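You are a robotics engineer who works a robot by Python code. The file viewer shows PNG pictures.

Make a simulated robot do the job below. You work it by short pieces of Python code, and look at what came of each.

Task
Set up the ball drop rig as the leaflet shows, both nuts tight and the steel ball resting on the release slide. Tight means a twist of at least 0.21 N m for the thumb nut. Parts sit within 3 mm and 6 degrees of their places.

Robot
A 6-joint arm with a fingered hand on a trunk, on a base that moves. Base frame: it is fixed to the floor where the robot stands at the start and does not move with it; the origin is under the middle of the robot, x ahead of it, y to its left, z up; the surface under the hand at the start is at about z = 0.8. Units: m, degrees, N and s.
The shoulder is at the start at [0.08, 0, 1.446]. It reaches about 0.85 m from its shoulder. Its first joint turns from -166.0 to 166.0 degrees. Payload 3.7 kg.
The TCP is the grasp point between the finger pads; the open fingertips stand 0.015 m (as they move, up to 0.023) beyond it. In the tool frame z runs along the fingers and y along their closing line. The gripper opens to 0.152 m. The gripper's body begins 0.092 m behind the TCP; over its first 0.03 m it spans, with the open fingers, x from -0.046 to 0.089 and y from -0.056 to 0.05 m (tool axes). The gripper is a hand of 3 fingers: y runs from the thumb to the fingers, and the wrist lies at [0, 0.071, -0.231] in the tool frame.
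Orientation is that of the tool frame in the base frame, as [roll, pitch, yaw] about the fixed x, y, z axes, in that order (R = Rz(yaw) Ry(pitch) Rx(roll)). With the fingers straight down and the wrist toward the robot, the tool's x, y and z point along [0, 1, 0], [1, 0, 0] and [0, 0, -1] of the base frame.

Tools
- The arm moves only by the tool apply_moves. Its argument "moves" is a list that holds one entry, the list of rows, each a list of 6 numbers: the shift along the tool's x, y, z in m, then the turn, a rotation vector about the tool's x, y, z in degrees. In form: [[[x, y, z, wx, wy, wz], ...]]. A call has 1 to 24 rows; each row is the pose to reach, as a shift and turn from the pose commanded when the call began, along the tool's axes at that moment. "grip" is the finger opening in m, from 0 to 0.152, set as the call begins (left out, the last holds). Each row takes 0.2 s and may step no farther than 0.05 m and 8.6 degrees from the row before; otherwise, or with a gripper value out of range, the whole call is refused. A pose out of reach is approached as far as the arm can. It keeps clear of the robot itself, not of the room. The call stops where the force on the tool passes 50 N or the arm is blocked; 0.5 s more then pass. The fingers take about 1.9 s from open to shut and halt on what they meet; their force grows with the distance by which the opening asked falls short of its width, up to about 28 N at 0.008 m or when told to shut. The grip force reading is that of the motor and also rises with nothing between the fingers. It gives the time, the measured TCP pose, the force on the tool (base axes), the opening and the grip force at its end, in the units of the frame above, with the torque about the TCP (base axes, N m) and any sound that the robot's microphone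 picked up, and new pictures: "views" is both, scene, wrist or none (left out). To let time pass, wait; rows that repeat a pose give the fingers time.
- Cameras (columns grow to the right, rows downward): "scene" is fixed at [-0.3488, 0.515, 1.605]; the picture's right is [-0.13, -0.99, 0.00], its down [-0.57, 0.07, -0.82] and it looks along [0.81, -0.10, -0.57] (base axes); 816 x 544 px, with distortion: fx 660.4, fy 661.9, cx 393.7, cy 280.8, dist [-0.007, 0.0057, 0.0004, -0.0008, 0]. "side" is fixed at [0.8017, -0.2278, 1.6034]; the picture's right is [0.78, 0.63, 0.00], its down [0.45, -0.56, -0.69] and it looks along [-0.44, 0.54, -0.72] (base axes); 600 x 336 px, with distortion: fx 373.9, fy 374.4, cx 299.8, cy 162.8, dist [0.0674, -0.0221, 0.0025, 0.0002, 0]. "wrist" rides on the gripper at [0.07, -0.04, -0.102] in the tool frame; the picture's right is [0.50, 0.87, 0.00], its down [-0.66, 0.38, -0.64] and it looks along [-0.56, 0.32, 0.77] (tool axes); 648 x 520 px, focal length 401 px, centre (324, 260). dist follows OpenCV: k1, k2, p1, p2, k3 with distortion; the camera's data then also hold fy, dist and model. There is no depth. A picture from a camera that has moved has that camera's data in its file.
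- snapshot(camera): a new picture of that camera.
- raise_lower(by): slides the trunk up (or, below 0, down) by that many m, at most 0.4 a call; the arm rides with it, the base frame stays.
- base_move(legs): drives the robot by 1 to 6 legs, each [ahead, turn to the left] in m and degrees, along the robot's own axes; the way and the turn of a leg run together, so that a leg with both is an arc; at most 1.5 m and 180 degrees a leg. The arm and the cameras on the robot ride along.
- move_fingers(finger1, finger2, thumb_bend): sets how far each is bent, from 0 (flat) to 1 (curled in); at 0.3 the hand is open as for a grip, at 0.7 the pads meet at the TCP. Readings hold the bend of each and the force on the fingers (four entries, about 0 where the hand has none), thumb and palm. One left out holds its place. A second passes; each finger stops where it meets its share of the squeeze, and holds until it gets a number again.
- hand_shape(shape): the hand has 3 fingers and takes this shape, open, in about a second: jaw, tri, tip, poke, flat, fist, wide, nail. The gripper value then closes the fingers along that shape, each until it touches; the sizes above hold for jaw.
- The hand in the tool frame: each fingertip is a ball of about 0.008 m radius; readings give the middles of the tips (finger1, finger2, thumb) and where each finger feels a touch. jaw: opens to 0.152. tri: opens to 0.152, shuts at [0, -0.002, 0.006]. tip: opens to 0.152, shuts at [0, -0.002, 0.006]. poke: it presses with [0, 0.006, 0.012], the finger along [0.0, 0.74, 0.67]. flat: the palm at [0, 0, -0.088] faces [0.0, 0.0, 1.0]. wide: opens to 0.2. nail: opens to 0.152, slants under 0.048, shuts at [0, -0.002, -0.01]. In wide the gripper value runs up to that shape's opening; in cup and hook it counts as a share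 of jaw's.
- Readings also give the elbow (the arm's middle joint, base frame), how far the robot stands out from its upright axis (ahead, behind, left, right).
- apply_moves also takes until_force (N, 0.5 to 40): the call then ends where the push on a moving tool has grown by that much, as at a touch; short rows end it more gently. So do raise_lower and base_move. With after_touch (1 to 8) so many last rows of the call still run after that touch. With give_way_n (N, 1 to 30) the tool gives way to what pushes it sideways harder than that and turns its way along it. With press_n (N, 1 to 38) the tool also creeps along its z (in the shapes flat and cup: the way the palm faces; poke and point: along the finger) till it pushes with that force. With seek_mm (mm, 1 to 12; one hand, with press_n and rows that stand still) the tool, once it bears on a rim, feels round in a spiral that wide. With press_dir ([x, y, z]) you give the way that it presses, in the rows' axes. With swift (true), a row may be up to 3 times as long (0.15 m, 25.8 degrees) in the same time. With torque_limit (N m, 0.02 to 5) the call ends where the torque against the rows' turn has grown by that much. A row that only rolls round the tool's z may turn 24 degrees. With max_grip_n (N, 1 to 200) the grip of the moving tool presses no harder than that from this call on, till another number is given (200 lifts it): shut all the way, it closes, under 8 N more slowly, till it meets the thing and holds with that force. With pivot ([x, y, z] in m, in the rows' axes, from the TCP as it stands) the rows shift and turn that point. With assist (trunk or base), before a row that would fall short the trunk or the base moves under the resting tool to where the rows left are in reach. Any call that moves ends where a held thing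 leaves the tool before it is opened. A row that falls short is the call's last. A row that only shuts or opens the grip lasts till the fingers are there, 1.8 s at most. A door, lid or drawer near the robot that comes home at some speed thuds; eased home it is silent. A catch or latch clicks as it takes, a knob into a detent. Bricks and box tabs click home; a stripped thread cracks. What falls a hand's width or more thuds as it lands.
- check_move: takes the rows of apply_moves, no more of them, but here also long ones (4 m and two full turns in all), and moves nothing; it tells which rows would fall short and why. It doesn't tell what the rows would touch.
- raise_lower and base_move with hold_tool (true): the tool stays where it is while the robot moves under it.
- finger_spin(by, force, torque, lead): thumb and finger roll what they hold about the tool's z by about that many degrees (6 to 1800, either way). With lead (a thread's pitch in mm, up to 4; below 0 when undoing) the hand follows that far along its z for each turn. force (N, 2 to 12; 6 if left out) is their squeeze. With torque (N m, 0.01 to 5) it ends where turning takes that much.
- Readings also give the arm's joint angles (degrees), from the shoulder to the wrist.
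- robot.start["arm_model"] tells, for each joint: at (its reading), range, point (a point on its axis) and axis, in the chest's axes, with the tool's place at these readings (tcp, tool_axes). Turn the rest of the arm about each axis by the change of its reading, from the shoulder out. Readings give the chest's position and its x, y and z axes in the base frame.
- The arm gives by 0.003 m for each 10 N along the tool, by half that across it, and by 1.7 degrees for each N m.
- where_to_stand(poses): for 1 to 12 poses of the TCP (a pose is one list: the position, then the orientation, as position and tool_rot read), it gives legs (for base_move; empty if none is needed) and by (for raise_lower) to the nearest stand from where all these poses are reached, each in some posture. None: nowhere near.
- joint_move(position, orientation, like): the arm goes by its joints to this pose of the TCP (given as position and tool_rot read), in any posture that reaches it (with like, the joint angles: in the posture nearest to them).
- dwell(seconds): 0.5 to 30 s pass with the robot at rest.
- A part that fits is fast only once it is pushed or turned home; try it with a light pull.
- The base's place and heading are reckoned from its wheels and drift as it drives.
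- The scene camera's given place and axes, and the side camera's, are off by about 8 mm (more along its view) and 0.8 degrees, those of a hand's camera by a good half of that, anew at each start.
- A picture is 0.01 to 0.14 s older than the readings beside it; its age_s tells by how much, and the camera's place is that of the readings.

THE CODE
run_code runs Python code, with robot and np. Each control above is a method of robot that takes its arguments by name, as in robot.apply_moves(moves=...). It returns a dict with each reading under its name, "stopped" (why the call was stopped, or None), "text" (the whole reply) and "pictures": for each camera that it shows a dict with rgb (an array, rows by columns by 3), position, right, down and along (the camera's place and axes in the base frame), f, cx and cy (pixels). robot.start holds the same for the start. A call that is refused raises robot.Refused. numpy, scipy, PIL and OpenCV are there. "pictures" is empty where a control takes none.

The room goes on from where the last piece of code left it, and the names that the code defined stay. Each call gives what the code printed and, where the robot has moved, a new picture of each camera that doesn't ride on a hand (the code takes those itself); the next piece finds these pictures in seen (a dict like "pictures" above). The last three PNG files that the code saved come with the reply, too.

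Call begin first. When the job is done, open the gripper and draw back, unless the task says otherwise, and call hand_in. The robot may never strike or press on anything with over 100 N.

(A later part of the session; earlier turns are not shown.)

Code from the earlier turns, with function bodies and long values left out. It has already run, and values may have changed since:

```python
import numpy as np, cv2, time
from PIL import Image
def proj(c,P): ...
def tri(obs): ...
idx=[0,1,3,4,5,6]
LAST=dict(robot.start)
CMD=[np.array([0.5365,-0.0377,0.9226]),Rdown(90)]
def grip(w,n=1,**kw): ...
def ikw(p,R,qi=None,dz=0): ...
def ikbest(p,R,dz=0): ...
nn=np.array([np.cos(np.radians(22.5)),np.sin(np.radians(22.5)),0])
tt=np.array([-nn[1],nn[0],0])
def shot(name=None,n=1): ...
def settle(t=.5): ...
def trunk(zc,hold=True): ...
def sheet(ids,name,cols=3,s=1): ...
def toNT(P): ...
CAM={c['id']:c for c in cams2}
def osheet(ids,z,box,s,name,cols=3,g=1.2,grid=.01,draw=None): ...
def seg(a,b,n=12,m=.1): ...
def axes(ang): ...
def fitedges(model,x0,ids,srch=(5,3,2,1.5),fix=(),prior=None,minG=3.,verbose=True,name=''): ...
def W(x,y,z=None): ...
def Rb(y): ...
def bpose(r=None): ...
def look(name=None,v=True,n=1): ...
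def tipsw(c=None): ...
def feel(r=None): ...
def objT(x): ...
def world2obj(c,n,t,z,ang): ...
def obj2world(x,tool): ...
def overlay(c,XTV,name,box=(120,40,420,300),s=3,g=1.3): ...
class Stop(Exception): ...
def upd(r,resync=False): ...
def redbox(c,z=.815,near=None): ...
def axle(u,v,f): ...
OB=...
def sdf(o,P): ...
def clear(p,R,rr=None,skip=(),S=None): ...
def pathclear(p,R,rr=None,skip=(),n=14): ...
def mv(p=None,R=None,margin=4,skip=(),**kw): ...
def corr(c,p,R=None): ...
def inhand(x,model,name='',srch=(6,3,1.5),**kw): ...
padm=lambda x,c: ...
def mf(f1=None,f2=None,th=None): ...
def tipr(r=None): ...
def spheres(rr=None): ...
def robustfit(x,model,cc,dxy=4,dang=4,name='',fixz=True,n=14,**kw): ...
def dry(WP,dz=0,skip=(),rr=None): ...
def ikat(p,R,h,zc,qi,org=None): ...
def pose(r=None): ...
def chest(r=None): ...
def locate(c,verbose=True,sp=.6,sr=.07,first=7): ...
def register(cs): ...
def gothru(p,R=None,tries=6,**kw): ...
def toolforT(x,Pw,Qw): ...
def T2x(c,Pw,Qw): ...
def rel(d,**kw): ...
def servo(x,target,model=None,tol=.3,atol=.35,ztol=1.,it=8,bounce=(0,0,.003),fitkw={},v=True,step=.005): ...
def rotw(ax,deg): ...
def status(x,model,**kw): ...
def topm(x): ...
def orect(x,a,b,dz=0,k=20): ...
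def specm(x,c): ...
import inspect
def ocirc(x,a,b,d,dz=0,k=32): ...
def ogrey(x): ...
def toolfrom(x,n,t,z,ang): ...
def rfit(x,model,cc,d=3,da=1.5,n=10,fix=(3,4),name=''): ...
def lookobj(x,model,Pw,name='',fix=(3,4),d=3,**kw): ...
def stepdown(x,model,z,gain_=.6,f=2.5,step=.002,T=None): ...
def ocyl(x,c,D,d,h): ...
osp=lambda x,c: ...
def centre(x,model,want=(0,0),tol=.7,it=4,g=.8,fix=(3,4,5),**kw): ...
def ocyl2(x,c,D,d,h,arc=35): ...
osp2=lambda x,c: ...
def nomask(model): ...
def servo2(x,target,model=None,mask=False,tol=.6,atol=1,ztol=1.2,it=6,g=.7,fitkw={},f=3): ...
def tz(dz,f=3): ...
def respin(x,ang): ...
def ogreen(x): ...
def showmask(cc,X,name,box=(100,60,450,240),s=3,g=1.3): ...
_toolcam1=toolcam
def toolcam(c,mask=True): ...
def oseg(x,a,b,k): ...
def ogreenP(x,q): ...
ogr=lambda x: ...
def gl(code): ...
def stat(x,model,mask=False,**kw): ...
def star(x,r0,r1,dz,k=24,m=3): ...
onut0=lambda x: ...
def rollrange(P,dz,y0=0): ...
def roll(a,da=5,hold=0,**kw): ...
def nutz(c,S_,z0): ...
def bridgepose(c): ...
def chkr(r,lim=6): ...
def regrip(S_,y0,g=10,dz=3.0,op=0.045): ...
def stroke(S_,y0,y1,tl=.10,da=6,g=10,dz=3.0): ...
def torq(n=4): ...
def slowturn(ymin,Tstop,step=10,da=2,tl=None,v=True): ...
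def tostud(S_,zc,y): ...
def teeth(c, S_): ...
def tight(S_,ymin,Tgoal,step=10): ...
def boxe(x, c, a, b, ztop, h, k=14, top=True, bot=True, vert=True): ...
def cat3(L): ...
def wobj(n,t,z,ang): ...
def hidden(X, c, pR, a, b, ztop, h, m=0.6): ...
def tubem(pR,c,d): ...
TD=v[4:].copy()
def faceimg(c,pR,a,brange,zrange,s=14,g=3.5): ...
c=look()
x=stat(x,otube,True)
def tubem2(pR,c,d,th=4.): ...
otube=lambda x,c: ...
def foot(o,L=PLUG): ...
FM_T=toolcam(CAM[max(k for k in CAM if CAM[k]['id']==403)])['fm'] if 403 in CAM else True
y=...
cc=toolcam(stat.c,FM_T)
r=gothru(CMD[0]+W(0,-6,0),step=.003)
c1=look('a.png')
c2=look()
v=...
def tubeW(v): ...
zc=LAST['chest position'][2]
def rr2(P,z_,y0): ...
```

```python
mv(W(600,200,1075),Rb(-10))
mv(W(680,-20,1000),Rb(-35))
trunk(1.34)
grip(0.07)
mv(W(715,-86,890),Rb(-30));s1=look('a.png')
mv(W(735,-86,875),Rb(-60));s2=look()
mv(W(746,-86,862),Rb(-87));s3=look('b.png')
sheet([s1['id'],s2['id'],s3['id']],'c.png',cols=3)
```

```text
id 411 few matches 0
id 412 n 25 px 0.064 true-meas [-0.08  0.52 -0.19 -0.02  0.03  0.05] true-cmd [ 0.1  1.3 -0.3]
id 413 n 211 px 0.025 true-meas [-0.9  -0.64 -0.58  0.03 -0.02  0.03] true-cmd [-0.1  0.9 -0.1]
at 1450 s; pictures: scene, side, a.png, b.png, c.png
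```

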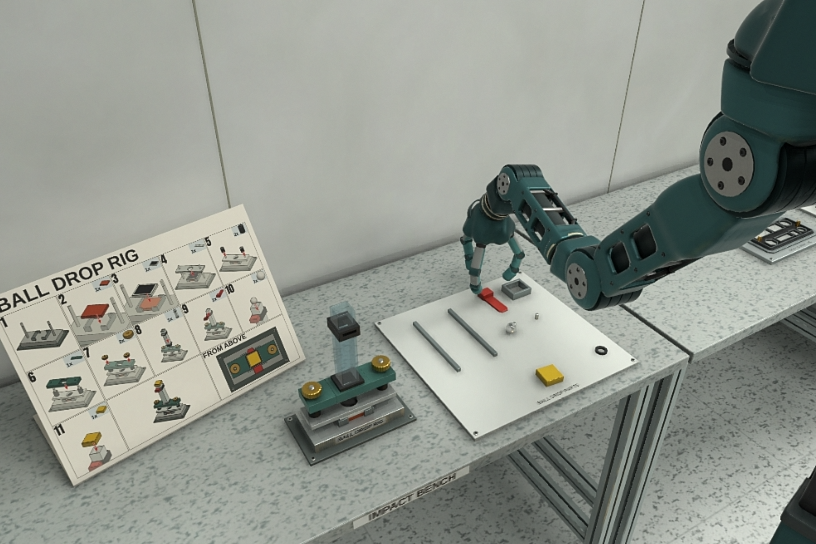

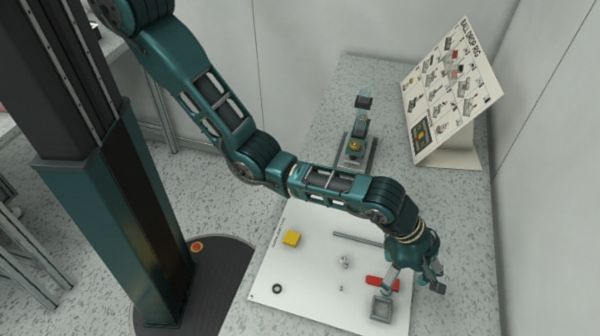

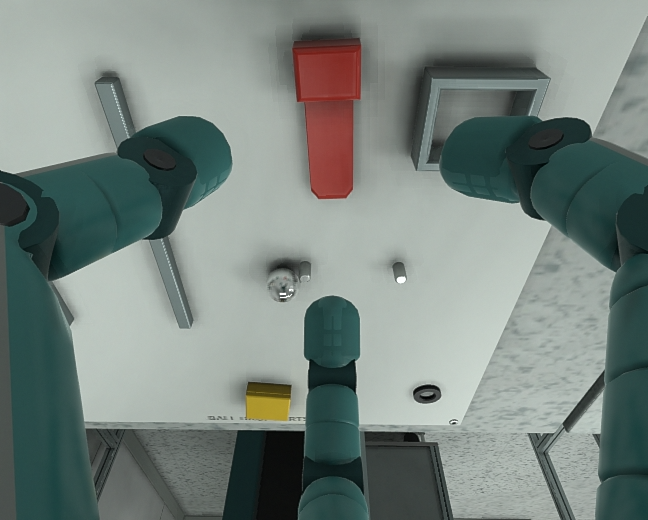

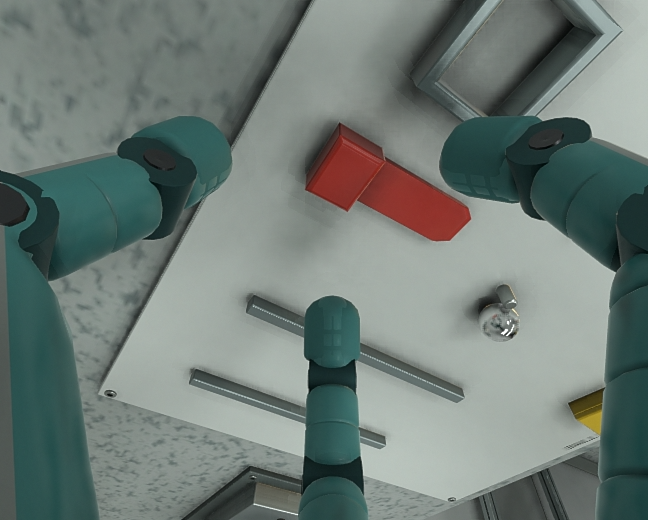

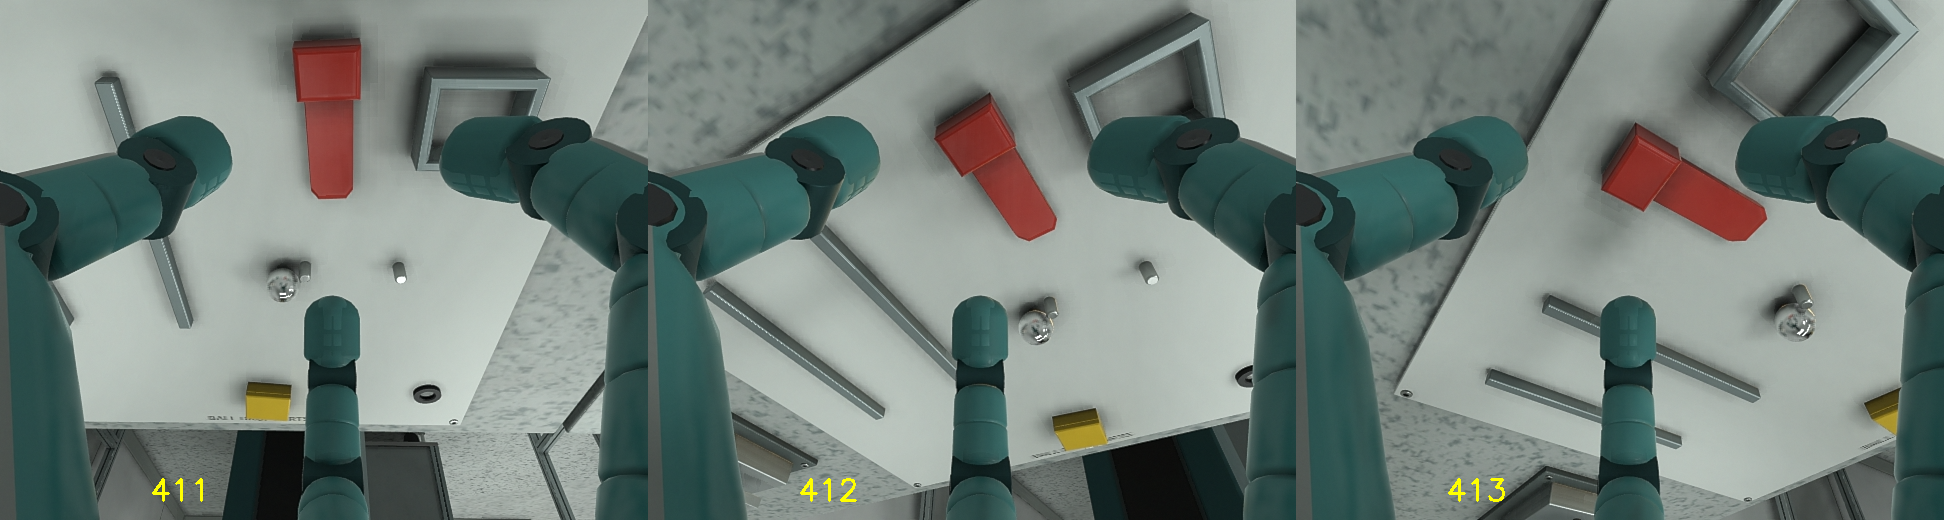

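```python
# slide frame: origin under the handle's centre on its bottom plane, +x along the blade
def slidem(pR,c,d,hidem=1.):
    p,R=pR;a,b,h,ch,w,th,L,cx,cy=d
    Pw=lambda *q: p+R@np.array(q,float)/1000
    o=R.T@(c['position']-p)*1000;out=[]
    def sil(poly,zt,zb,k,skip=()):
        for i,(A,B_) in enumerate(zip(poly,poly[1:]+poly[:1])):
            if i in skip: continue
            A=np.array(A,float);B_=np.array(B_,float);nr=np.array([B_[1]-A[1],A[0]-B_[0]]);facing=(o[:2]-A)@nr>0
            z=zb if facing else zt;kk=max(3,int(np.linalg.norm(B_-A)*k));X,T=seg(Pw(*A,z),Pw(*B_,z),kk);out.append((X,T,np.ones(kk,bool)))
    sil([(a/2,-w/2),(L-cx,-w/2),(L,-w/2+cy),(L,w/2-cy),(L-cx,w/2),(a/2,w/2)],th,0,.6,skip=(5,))
    for i in range(len(out)): out[i]=(out[i][0],out[i][1],~hidden(out[i][0],c,pR,a,b,h,h,hidem))
    n0=len(out)
    hp=[(-a/2,-b/2),(a/2,-b/2),(a/2,b/2),(-a/2,b/2)]
    sil(hp,h-ch,0,.7)
    if o[0]>a/2: out[n0+1]=(out[n0+1][0],out[n0+1][1],np.zeros(len(out[n0+1][0]),bool))
    vis=[(o[:2]-np.array(A))@np.array([B_[1]-A[1],A[0]-B_[0]])>0 for A,B_ in zip(hp,hp[1:]+hp[:1])]
    for i in range(4):
        X,T=seg(Pw(*hp[i],h-ch),Pw(*hp[i],0),6);out.append((X,T,np.full(6,vis[i]!=vis[i-1])))
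    return cat3(out)
SD=np.array([20,26,13.5,1.2,21,3.8,62,4.5,3.5])
ids=[]
for i,k in CAM.items():
    if i>21 and k.get('nm',0)<20: continue
    P=np.array([W(741,-86,815),W(680,-88,810)]);d_=(P-k['position'])@k['along']
    if d_.min()<.05 or d_.max()>.36: continue
    u=proj(k,P)
    if (u>15).all() and (u[:,0]<633).all() and (u[:,1]<505).all(): ids.append(i)
print(ids)
def redcam(k):
    k=dict(k);k['fm']=_toolcam1(k,True)['fm'];return k
ims=[]
for i in ids[:15]:
    k=CAM[i];u=proj(k,np.array([W(715,-87,812)]))[0];d_=np.linalg.norm(W(715,-87,812)-k['position']);hw=int(401*.05/d_);x0_=int(np.clip(u[0]-hw,0,648-2*hw));y0_=int(np.clip(u[1]-hw,0,520-2*hw))
    im=overlay(k,slidem(wobj(741.5,-86,808.5,182),k,SD),None,box=(x0_,y0_,2*hw,2*hw),s=3,g=1.2);im=cv2.resize(im,(300,300),interpolation=cv2.INTER_AREA);cv2.putText(im,str(i),(5,25),0,.8,(0,0,255),2);ims.append(im)
while len(ims)%5: ims.append(ims[0]*0)
Image.fromarray(np.vstack([np.hstack(ims[i:i+5]) for i in range(0,len(ims),5)])).save('b.png')
```

```text
[16, 17, 18, 21, 40, 41, 42, 412, 413]
at 1450 s; pictures: b.png
```

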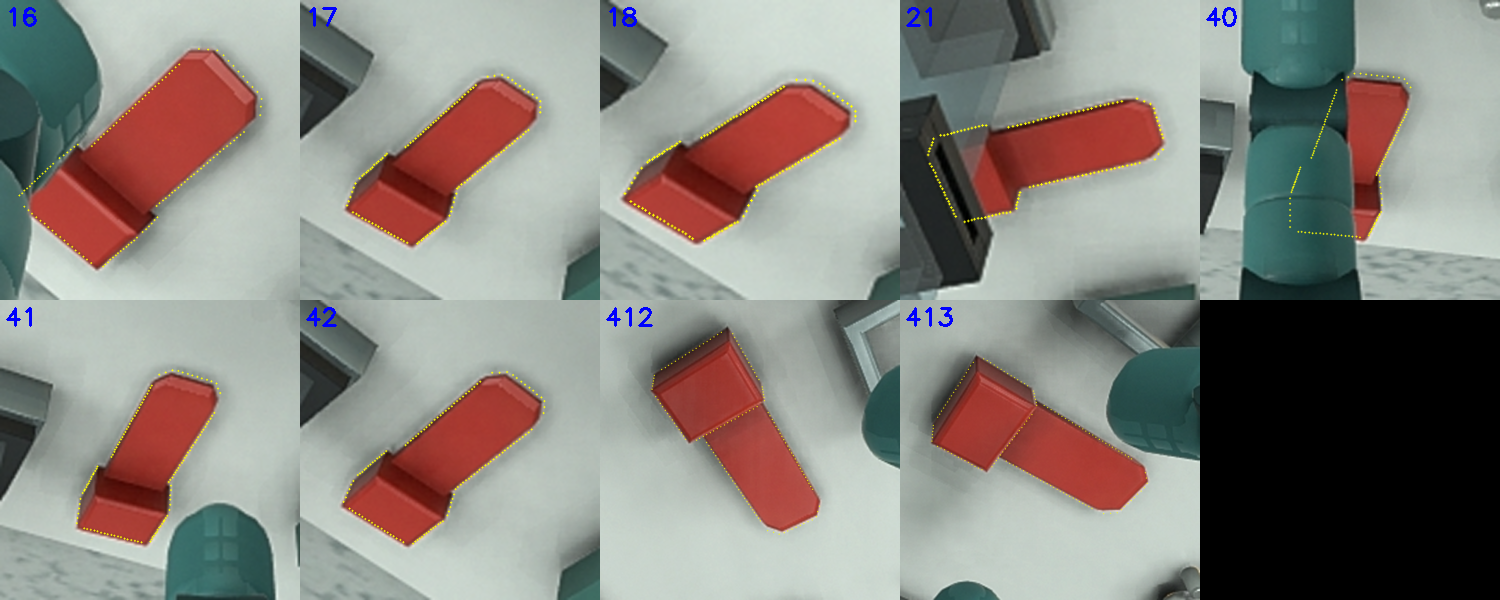

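```python
def slidem(pR,c,d,hidem=1.):
    p,R=pR;a,b,h,ch,w,th,L,cx,cy,zn=d
    Pw=lambda *q: p+R@np.array(q,float)/1000
    o=R.T@(c['position']-p)*1000;out=[]
    def sil(poly,zt,zb,k,skip=()):
        for i,(A,B_) in enumerate(zip(poly,poly[1:]+poly[:1])):
            if i in skip: continue
            A=np.array(A,float);B_=np.array(B_,float);nr=np.array([B_[1]-A[1],A[0]-B_[0]]);facing=(o[:2]-A)@nr>0
            z=zb if facing else zt;kk=max(3,int(np.linalg.norm(B_-A)*k));X,T=seg(Pw(*A,z),Pw(*B_,z),kk);out.append((X,T,np.ones(kk,bool)))
    sil([(a/2,-w/2),(L-cx,-w/2),(L-cx,w/2),(a/2,w/2)],th,0,.7,skip=(1,3))
    X,T=seg(Pw(L,-w/2+cy,zn),Pw(L,w/2-cy,zn),10);out.append((X,T,np.ones(10,bool)))
    for i in range(len(out)): out[i]=(out[i][0],out[i][1],~hidden(out[i][0],c,pR,a,b,h,h,hidem))
    n0=len(out)
    hp=[(-a/2,-b/2),(a/2,-b/2),(a/2,b/2),(-a/2,b/2)]
    sil(hp,h-ch,0,.7)
    if o[0]>a/2: out[n0+1]=(out[n0+1][0],out[n0+1][1],np.zeros(len(out[n0+1][0]),bool))
    vis=[(o[:2]-np.array(A))@np.array([B_[1]-A[1],A[0]-B_[0]])>0 for A,B_ in zip(hp,hp[1:]+hp[:1])]
    for i in range(4):
        X,T=seg(Pw(*hp[i],h-ch),Pw(*hp[i],0),6);out.append((X,T,np.full(6,vis[i]!=vis[i-1])))
    return cat3(out)
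SD=np.array([20,26,14,.5,21,3.8,62,4.5,3.5,2])
cs=[redcam(CAM[i]) for i in (16,17,18,41,42,412,413)]
v=fitedges(lambda v,c:slidem(wobj(*v[:4]),c,v[4:]),np.r_[741.5,-86,808.5,182,SD],cs,srch=(4,2.5,1.5),fix=(7,11,12),name='slide')
ims=[]
for k in (cs[0],cs[5],cs[6]):
    u=proj(k,np.array([W(715,-87,812)]))[0];d_=np.linalg.norm(W(715,-87,812)-k['position']);hw=int(401*.045/d_);x0_=int(np.clip(u[0]-hw,0,648-2*hw));y0_=int(np.clip(u[1]-hw,0,520-2*hw))
    ims.append(cv2.resize(overlay(k,slidem(wobj(*v[:4]),k,v[4:]),None,box=(x0_,y0_,2*hw,2*hw),s=int(700/2/hw),g=1.3),(600,600),interpolation=cv2.INTER_AREA))
Image.fromarray(np.hstack(ims)).save('b.png')
```

```text
Traceback (most recent call last):
  File "code187", line 24, in <module>
    v=fitedges(lambda v,c:slidem(wobj(*v[:4]),c,v[4:]),np.r_[741.5,-86,808.5,182,SD],cs,srch=(4,2.5,1.5),fix=(7,11,12),name='slide')
  File "code28", line 26, in fitedges
    xb=x[fr]-1;s=least_squares(f,np.ones(len(fr)),loss='cauchy',f_scale=max(.3,sr/4),diff_step=1e-4);x[fr]=s.x+xb
                 ~~~~~~~~~~~~~^^^^^^^^^^^^^^^^^^^^^^^^^^^^^^^^^^^^^^^^^^^^^^^^^^^^^^^^^^^^^^^^^^^^^^
  File "code28", line 23, in f
    r=[(((proj(c,M(xx,c)[0])-q)*nr).sum(1))[ok] for c,(ok,q,nr) in zip(cs,D)]
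          ~~~~~~~~~~~~~~~~~~^~
ValueError: operands could not be broadcast together with shapes (162,2) (164,2)
at 1450 s; pictures: none, as the robot has not moved
```

```python
src=inspect.getsource(slidem).replace("kk=max(3,int(np.linalg.norm(B_-A)*k))","kk=k").replace("th,0,.7,skip","th,0,34,skip").replace("h-ch,0,.7)","h-ch,0,16)")
exec(src)
v=fitedges(lambda v,c:slidem(wobj(*v[:4]),c,v[4:]),np.r_[741.5,-86,808.5,182,SD],cs,srch=(4,2.5,1.5),fix=(7,11,12),name='slide')
ims=[]
for k in (cs[0],cs[5],cs[6]):
    u=proj(k,np.array([W(715,-87,812)]))[0];d_=np.linalg.norm(W(715,-87,812)-k['position']);hw=int(401*.045/d_);x0_=int(np.clip(u[0]-hw,0,648-2*hw));y0_=int(np.clip(u[1]-hw,0,520-2*hw))
    ims.append(cv2.resize(overlay(k,slidem(wobj(*v[:4]),k,v[4:]),None,box=(x0_,y0_,2*hw,2*hw),s=int(800/2/hw),g=1.3),(620,620),interpolation=cv2.INTER_AREA))
Image.fromarray(np.hstack(ims)).save('b.png')
```

```text
slide [741.86 -86.15 809.04 182.51  19.95  25.63  12.82   0.5   21.     3.59  62.83   4.5    3.5    1.52] n [113, 138, 138, 138, 138, 149, 152] med px 0.09
at 1450 s; pictures: b.png
```

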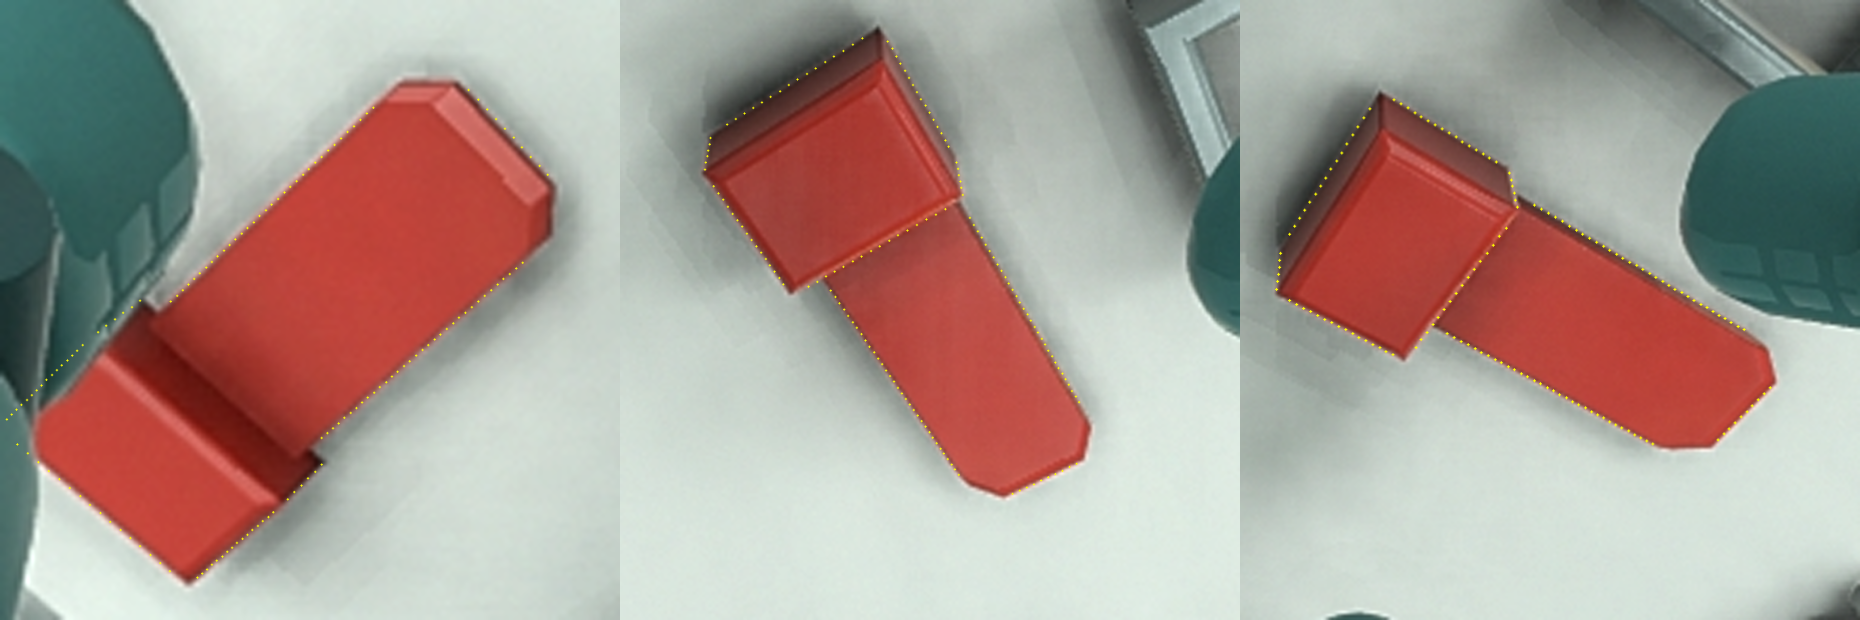

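```python
SLD=v[:4].copy();SD=v[4:].copy()
oslide=lambda x,c: slidem(objT(x),c,SD)
grip(0.041)
u_,v_=axes(SLD[3]);PH=W(*SLD[:2],826.5)-u_*.005
print(clear(PH,Rb(-87.5),skip=('slide',)))
p,R=corr(s3,PH+[0,0,.012],Rb(-87.5));mv(p,R,margin=1,skip=('slide',),until_force=3,step=.01)
c=look();p,R=corr(c,PH,Rb(-87.5));r=mv(p,R,margin=0,skip=('slide',),until_force=2,step=.004);feel()
c=look();print(np.round(toNT(c['tool'][0])*1000,2),np.round(toNT(PH)*1000,2));print(np.round(tipsw(c),1))
x=world2obj(c,*SLD);cc=toolcam(c);print(np.round(x,2));y=fitedges(oslide,x,[cc],srch=(2.5,1.5),name='fit')
showmask(cc,oslide(y,cc),'b.png',box=(200,120,350,250),g=1.3)
```

```text
[('sock', -5.2), ('blade', 7.7), ('railR', 45.8), ('ball', 78.1)]
Traceback (most recent call last):
  File "code189", line 7, in <module>
    p,R=corr(s3,PH+[0,0,.012],Rb(-87.5));mv(p,R,margin=1,skip=('slide',),until_force=3,step=.01)
                                         ~~^^^^^^^^^^^^^^^^^^^^^^^^^^^^^^^^^^^^^^^^^^^^^^^^^^^^^
  File "code43", line 41, in mv
    if pc[0][1]<margin: raise Exception('too close %s'%(pc,))
                        ^^^^^^^^^^^^^^^^^^^^^^^^^^^^^^^^^^^^^
Exception: too close [('sock', 0.5), ('blade', 15.8), ('railR', 52.7)]
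at 1451 s; pictures: scene, side
```

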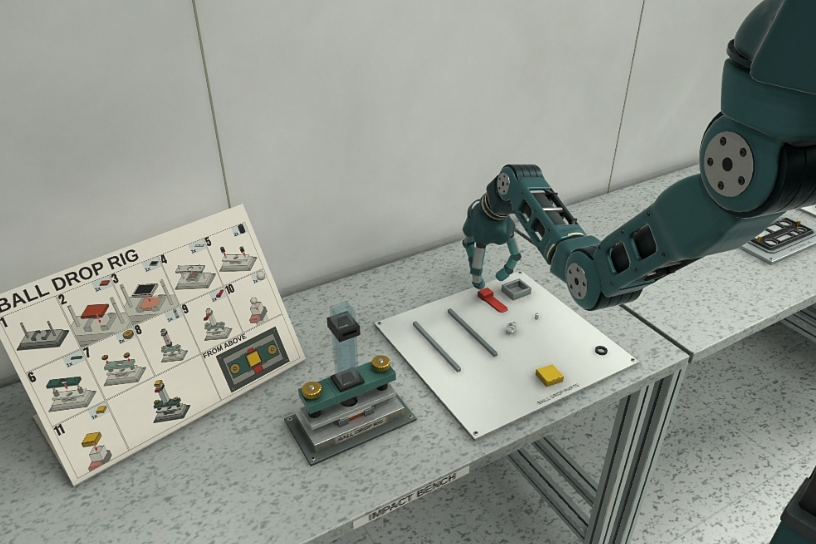

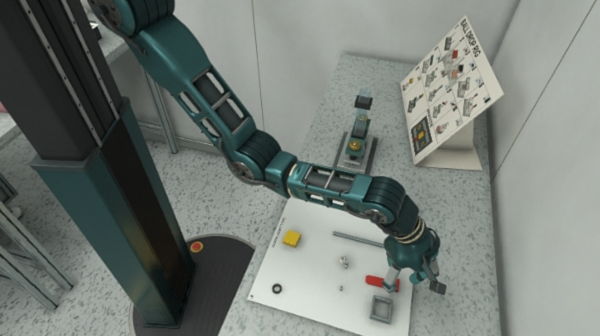

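```python
cs2=[redcam(CAM[i]) for i in (412,413)]
sockm=lambda v,c: boxe(wobj(v[0],v[1],v[2],-.3),c,v[3],v[4],0,v[2]-808.5,k=24)
best=None
for z_ in (819,821,823,825):
    vv=fitedges(sockm,[721.6,-149.3,z_,41,47],cs2,srch=(5,3,1.5),name='sock')
Image.fromarray(np.hstack([overlay(cs2[0],sockm(vv,cs2[0]),None,box=(400,0,200,160),s=3),overlay(cs2[1],sockm(vv,cs2[1]),None,box=(400,0,240,160),s=3)])).save('b.png')
```

```text
sock [ 723.43 -150.02  819.55   41.13   47.37] n [87, 64] med px 0.23
sock [ 725.12 -148.75  830.16   37.51   42.24] n [97, 47] med px 0.14
sock [ 724.78 -148.75  830.14   38.18   42.25] n [96, 50] med px 0.14
sock [ 724.83 -148.72  830.24   38.15   42.25] n [97, 52] med px 0.18
at 1451 s; pictures: b.png
```

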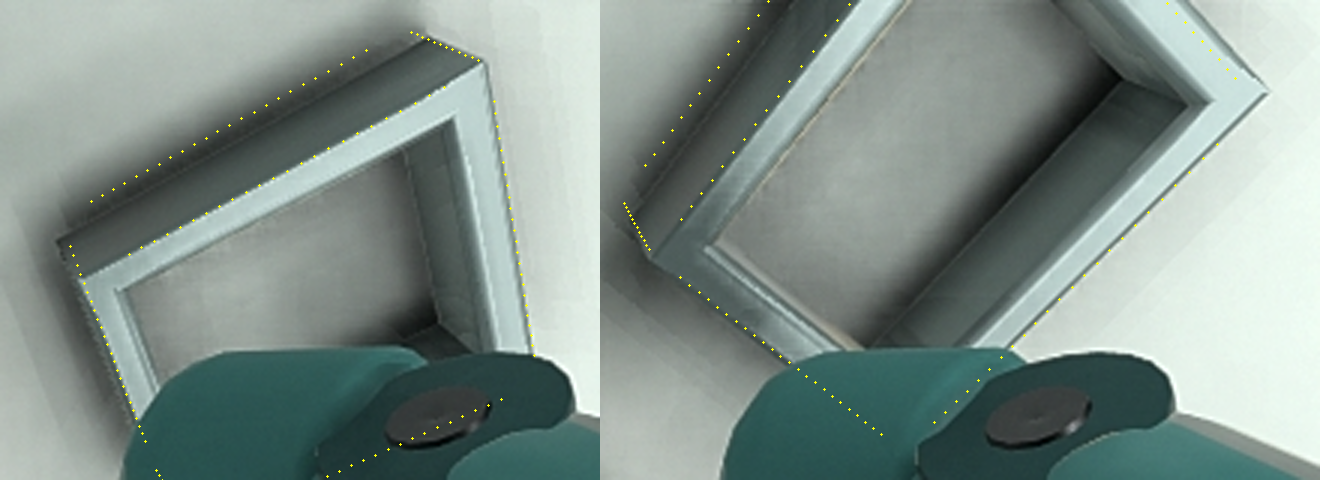

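```python
P=[tri([(CAM[412],(400+80/3,277/3)),(CAM[413],(400+(655-600)/3,257/3))])] if False else None
for z_ in (.8205,.8225):
    osheet([412,413],z_,(.69,.76,-.185,-.07),5000,'b.png' if z_<.821 else 'c.png',cols=2)
```

```text
at 1451 s; pictures: b.png, c.png
```

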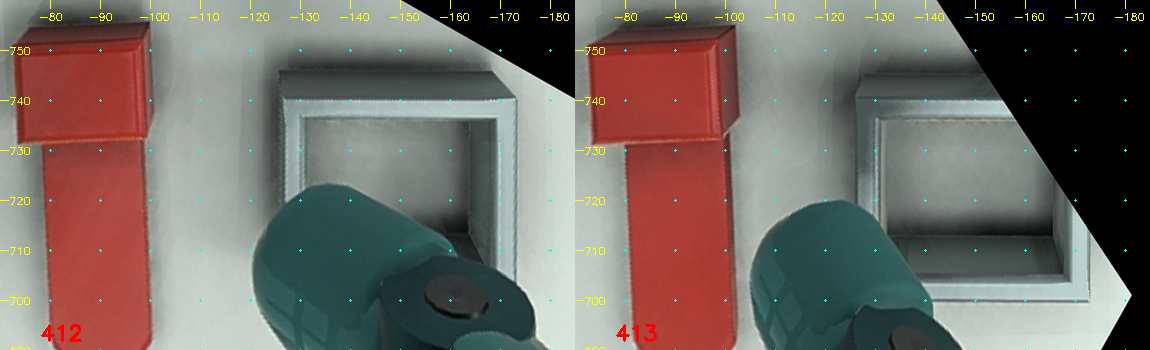

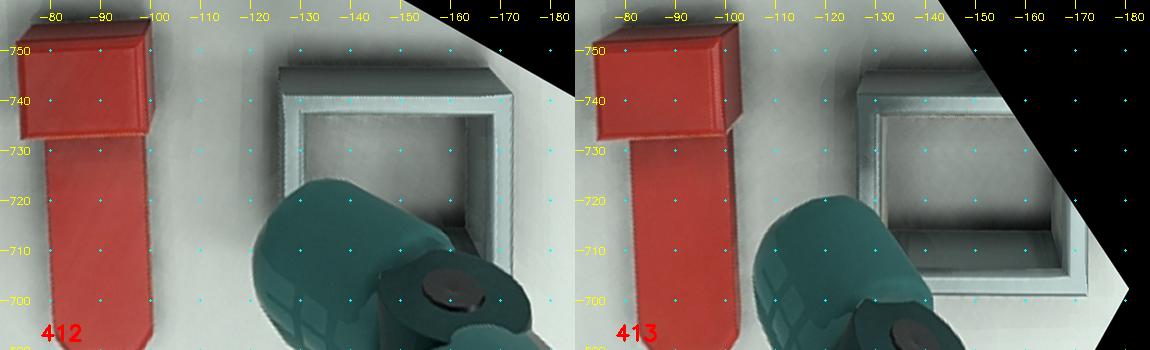

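```python
OB['sock']=('b',721.4,-149.3,-.3,40.5,46.2,808,822.6)
grip(0.0375);print(tipr())
print(clear(PH,Rb(-87.5),skip=('slide',)))
c=look();p,R=corr(c,PH+[0,0,.012],Rb(-87.5));mv(p,R,margin=1,skip=('slide',),until_force=3,step=.01)
c=look();p,R=corr(c,PH,Rb(-87.5));r=mv(p,R,margin=-1,skip=('slide',),until_force=2,step=.004);feel()
c=look();print(np.round(toNT(c['tool'][0])*1000,2),np.round(toNT(PH)*1000,2));print(np.round(tipsw(c),1))
x=world2obj(c,*SLD);cc=toolcam(c);print(np.round(x,2));y=fitedges(oslide,x,[cc],srch=(2.5,1.5),name='fit')
showmask(cc,oslide(y,cc),'b.png',box=(200,120,350,250),g=1.3)
```

```text
(array([24.4, 24.6, 23.9]), array([5. , 5.7, 5.3]))
[('sock', 2.8), ('blade', 5.2), ('railR', 47.8), ('ball', 79.1)]
id 414 n 184 px 0.03 true-meas [-0.96 -0.72 -0.37  0.01 -0.04 -0.06] true-cmd [-0.1  0.7  0.1]
id 415 n 79 px 0.033 true-meas [-0.39 -0.49  0.25 -0.05  0.03  0.12] true-cmd [ 0.4  0.9 -0.3]
t 1455.2 bp [746.2 -84.5 826.7] -87.1 F [0.4, -0.1, 0.0] T [-0.02, 0.02, 0.02] open 0.0378 gf 0.1 ff [0.0, 0.0, 0.1, 0.0] 
   tips [[22.5, 12.5, 5.8], [-23.4, 13.1, 5.1], [-0.1, -27.5, 5.7]] touch None  
id 416 n 31 px 0.038 true-meas [ 0.67 -0.58 -0.7  -0.1   0.   -0.04] true-cmd [-0.2  1.4 -0.8]
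[746.51 -85.25 826.  ] [746.85 -85.93 826.5 ]
[[ 735.1 -108.3  820.2]
 [ 732.3  -62.5  821. ]
 [ 774.   -83.8  820.2]]
[ 0.7   4.64 16.97  0.14  0.11 90.26]
fit [ 0.27  4.77 17.32 -0.08 -0.09 89.97] n [120] med px 0.08
at 1456 s; pictures: scene, side, b.png
```

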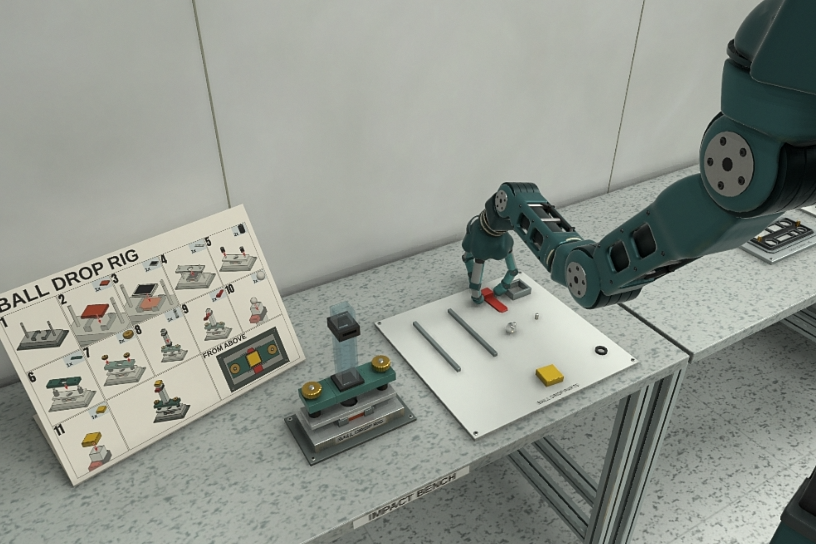

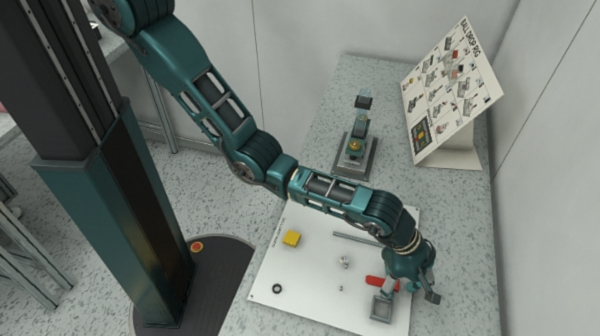

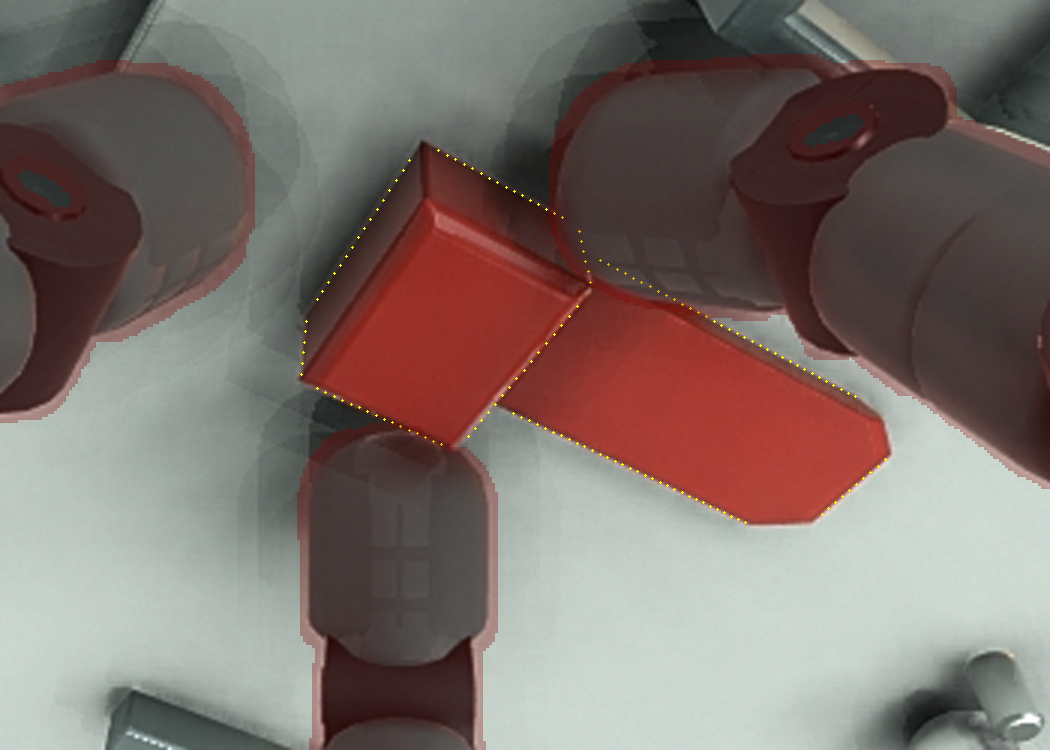

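```python
mf(None,None,0.655);
r=tz(-2.0,2);settle();feel()
c=shot();cc=toolcam(c);y=rfit(np.r_[y[:2],y[2]-2,y[3:]],oslide,cc,fix=(),d=1,da=1,n=5,name='pre')
```

```text
tz -2.0 [747.7 -86.4 823.4] [746.1 -86.6 824.8] [0.2, -0.1, 0.4]
t 1457.8 bp [747.5 -86.5 823.4] -87.2 F [0.21, -0.13, 0.48] T [-0.06, 0.0, -0.01] open 0.0236 gf 0.7 ff [0.6, 0.1, 0.1, 0.0] 
   tips [[22.5, 12.5, 5.8], [-23.4, 13.1, 5.1], [0.5, -17.9, 5.8]] touch [[0.0272, 0.0138, 0.0122], None, None]  
pre [-0.07  3.7  14.49  0.19  0.74 90.11] inl 109
at 1458 s; pictures: scene, side
```

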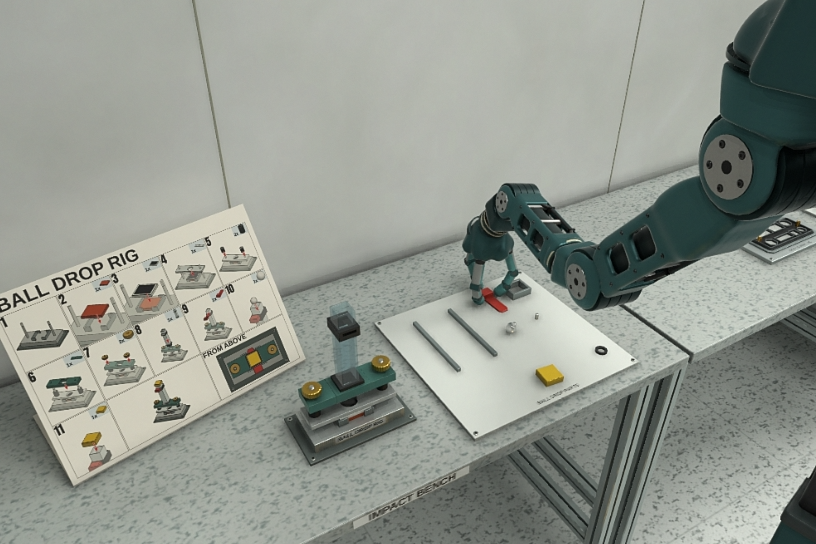

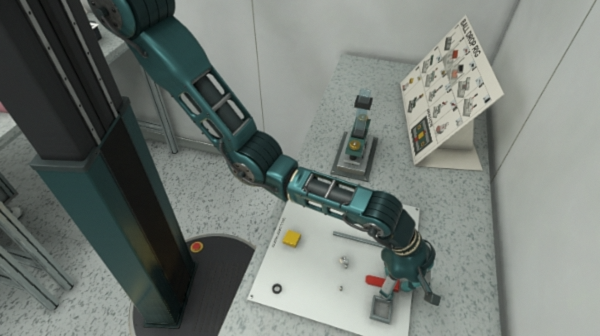

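```python
r=tz(1.0,None);settle();feel()
c=shot();cc=toolcam(c);y=fitedges(oslide,np.r_[y[:2],y[2]+.7,y[3:]],[cc],srch=(4,2,1.5),name='pre')
grip(0,max_grip_n=8);settle();feel()
c=shot();cc=toolcam(c);y=rfit(y,oslide,cc,fix=(),d=2,da=2,n=8,name='grip')
showmask(cc,oslide(y,cc),'b.png',box=(200,120,350,250),g=1.3)
```

```text
tz 1.0 [746.9 -86.  824.3] [746.1 -86.6 825.8] [-0.9, 0.0, -0.6]
t 1458.8 bp [746.8 -85.9 824.2] -87.2 F [-0.11, 0.05, 0.1] T [-0.02, -0.02, 0.01] open 0.0237 gf 0.0 ff [0.0, 0.1, 0.0, 0.0] 
   tips [[22.5, 12.5, 5.8], [-23.4, 13.1, 5.1], [0.5, -17.9, 5.8]] touch None  
pre [-0.02  3.58 15.19  0.24  0.91 90.13] n [118] med px 0.09
t 1460.6 bp [746.9 -86.1 824.2] -87.2 F [0.11, 0.03, -0.29] T [-0.03, 0.05, 0.03] open 0.019 gf 8.1 ff [8.0, 7.8, 3.9, 0.0] 
   tips [[18.0, 10.2, 5.9], [-19.3, 11.0, 6.0], [0.3, -11.1, 4.6]] touch [[0.012, 0.0103, 0.0055], [-0.0134, 0.0114, 0.0061], [-0.0002, -0.0034, 0.0056]]  
grip [-1.16  6.07 15.79  0.57 -0.45 89.7 ] inl 68
at 1461 s; pictures: scene, side, b.png
```

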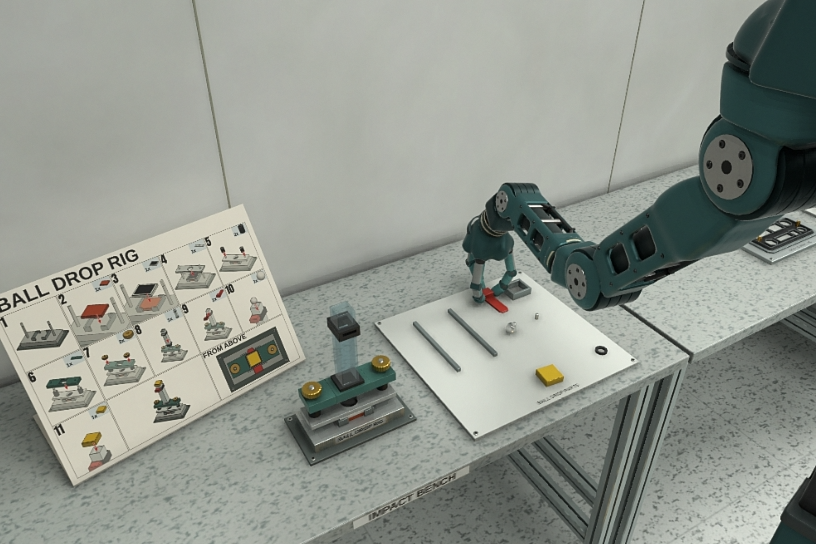

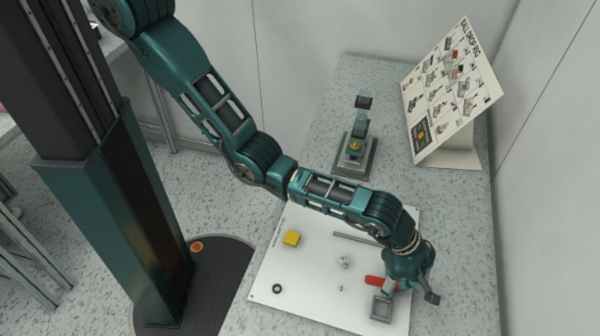

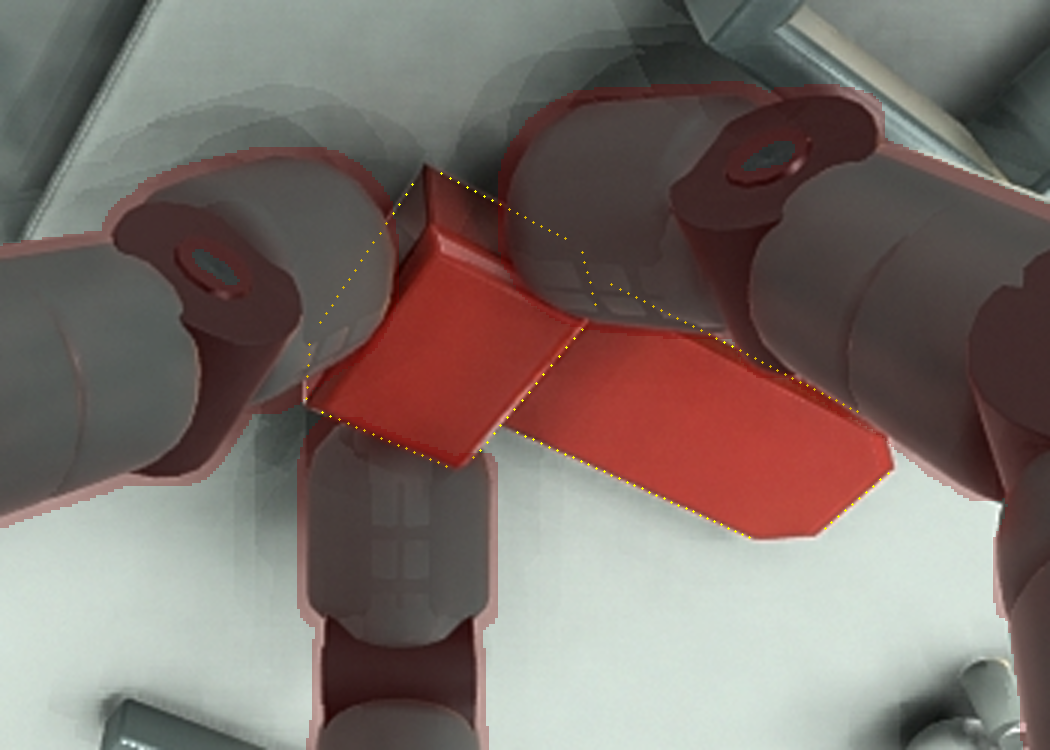

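```python
r=tz(8,None);settle(1);c=shot();cc=toolcam(c);y=rfit(y,oslide,cc,fix=(),d=1,da=1,n=5,name='lift');feel()
assert abs(y[2]-15.6)<1.5
for k in ('slide','blade'): OB.pop(k,None)
tz(30,None)
dry([(W(690,-40,862),Rb(-70)),(W(560,44,862),Rb(-40))])
mv(W(690,-40,862),Rb(-70),step=.02)
mv(W(560,44,862),Rb(-40),step=.02)
c=shot();cc=toolcam(c);y=fitedges(oslide,y,[cc],srch=(3,1.5),name='there')
zc=LAST['chest position'][2]
for P in ((543,46),(555,46),(565,46)):
    for z_ in (1.46,1.478): print(P,z_,rr2(W(*P,835),z_,-20),rr2(W(*P,824),z_,-20))
```

```text
tz 8 [747.  -84.7 833. ] [746.1 -86.6 833.8] [0.5, -0.5, -0.7]
lift [-0.86  5.4  15.8   5.41 -2.27 91.7 ] inl 53
t 1462.5 bp [746.9 -84.8 833.1] -87.2 F [0.04, 0.19, -0.22] T [-0.01, 0.01, -0.02] open 0.0187 gf 7.8 ff [8.1, 7.9, 3.8, 0.1] 
   tips [[18.0, 10.2, 5.9], [-19.3, 11.0, 6.0], [0.3, -11.1, 4.6]] touch [[0.0117, 0.01, 0.0054], [-0.0135, 0.0105, 0.0056], [0.0005, -0.0041, 0.0048]]  
tz 30 [748.4 -85.  861.3] [746.1 -86.6 863.8] [-1.0, -0.6, 0.2]
[690. -40. 862.] [ 22.  21.  82.  20. -68. 149.] [('sock', 31.8), ('railR', 37.6), ('ball', 45.6)]
[560.  44. 862.] [ 16.   1. 108.  31. -84. 131.] [('ball', 26.1), ('railR', 29.8), ('railL', 40.6)]
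there [-1.3   5.21 16.29  3.28 -1.69 90.79] n [63] med px 0.07
(543, 46) 1.46 [(52, [13.0, 17.0, 63.0, 25.0, -112.0, 41.0]), (-74, [8.0, -5.0, 92.0, 10.0, -47.0, 165.0])] [(67, [11.0, 20.0, 56.0, 17.0, -112.0, 27.0]), (-74, [8.0, -5.0, 89.0, 10.0, -45.0, 165.0])]
(543, 46) 1.478 [(88, [7.0, 23.0, 50.0, 5.0, -112.0, 8.0]), (-74, [8.0, -4.0, 87.0, 10.0, -43.0, 164.0])] [(202, [-7.0, 7.0, 72.0, -41.0, -79.0, -84.0]), (-74, [8.0, -4.0, 84.0, 11.0, -41.0, 163.0])]
(555, 46) 1.46 [(58, [12.0, 21.0, 58.0, 22.0, -112.0, 35.0]), (-74, [8.0, -3.0, 89.0, 10.0, -47.0, 165.0])] [(85, [8.0, 25.0, 48.0, 7.0, -112.0, 10.0]), (-74, [8.0, -3.0, 87.0, 10.0, -45.0, 164.0])]
(555, 46) 1.478 [(202, [-6.0, 8.0, 72.0, -41.0, -81.0, -86.0]), (-74, [8.0, -2.0, 85.0, 10.0, -43.0, 164.0])] [(202, [-6.0, 9.0, 69.0, -41.0, -78.0, -84.0]), (-77, [7.0, -2.0, 82.0, 7.0, -40.0, 169.0])]
(565, 46) 1.46 [(67, [11.0, 24.0, 52.0, 17.0, -112.0, 26.0]), (-74, [8.0, -1.0, 88.0, 10.0, -47.0, 165.0])] [(202, [-5.0, 9.0, 72.0, -40.0, -81.0, -87.0]), (-74, [8.0, -1.0, 85.0, 10.0, -45.0, 164.0])]
(565, 46) 1.478 [(202, [-5.0, 10.0, 70.0, -41.0, -80.0, -86.0]), (-77, [8.0, -1.0, 83.0, 7.0, -43.0, 169.0])] [(202, [-5.0, 11.0, 66.0, -41.0, -78.0, -84.0]), (-77, [8.0, -0.0, 80.0, 8.0, -40.0, 168.0])]
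at 1467 s; pictures: scene, side
```

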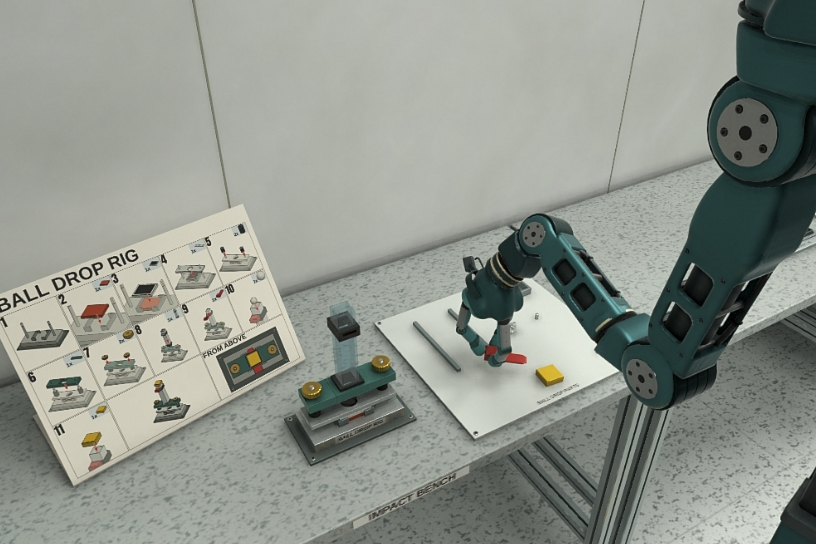

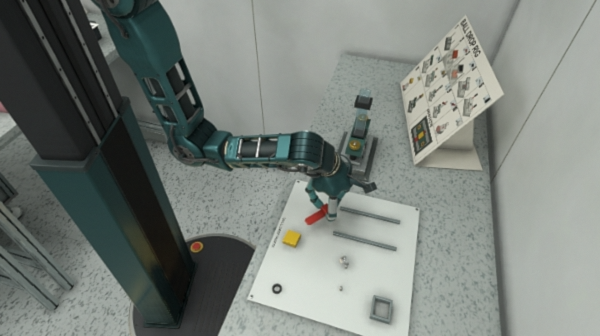

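```python
print(LAST['trunk travel left (down, up)'],LAST['chest position'])
trunk(LAST['chest position'][2]+LAST['trunk travel left (down, up)'][1]-.002);settle();upd(LAST,True)
print(LAST['trunk travel left (down, up)'],LAST['chest position'],np.round(bpose()[0],1))
print(np.round(obj2world(y,pose()),1))
dry([(W(562,46,842),Rb(-20)),(W(562,46,842),Rb(40)),(W(562,46,842),Rb(65)),(W(562,46,842),Rb(90)),(W(562,46,825),Rb(90))])
```

```text
[-0.737, 0.103] [0.1303, 0.0373, 1.3774]
[-0.838, 0.002] [0.1293, 0.0374, 1.4781] [561.9  46.1 861. ]
[ 557.6   43.   844.7 -131.    -0.9   -3.7]
[562.  46. 842.] [ 17.   6.  76.  40. -74.  97.] [('railR', 17.0), ('railL', 24.3), ('cap', 63.0)]
[562.  46. 842.] [  15.   20.   56.   30. -103.   48.] [('railR', 17.5), ('railL', 24.6), ('cap', 50.9)]
[562.  46. 842.] [  11.   25.   48.   18. -109.   27.] [('railR', 19.3), ('railL', 20.3), ('cap', 53.6)]
[562.  46. 842.] [   7.   27.   44.    4. -111.    6.] [('railR', 15.7), ('railL', 17.2), ('cap', 63.0)]
[562.  46. 825.] [   7.   30.   34.    4. -104.    5.] [('railR', 5.0), ('railL', 6.7), ('ball', 61.5)]
at 1470 s; pictures: scene, side
```

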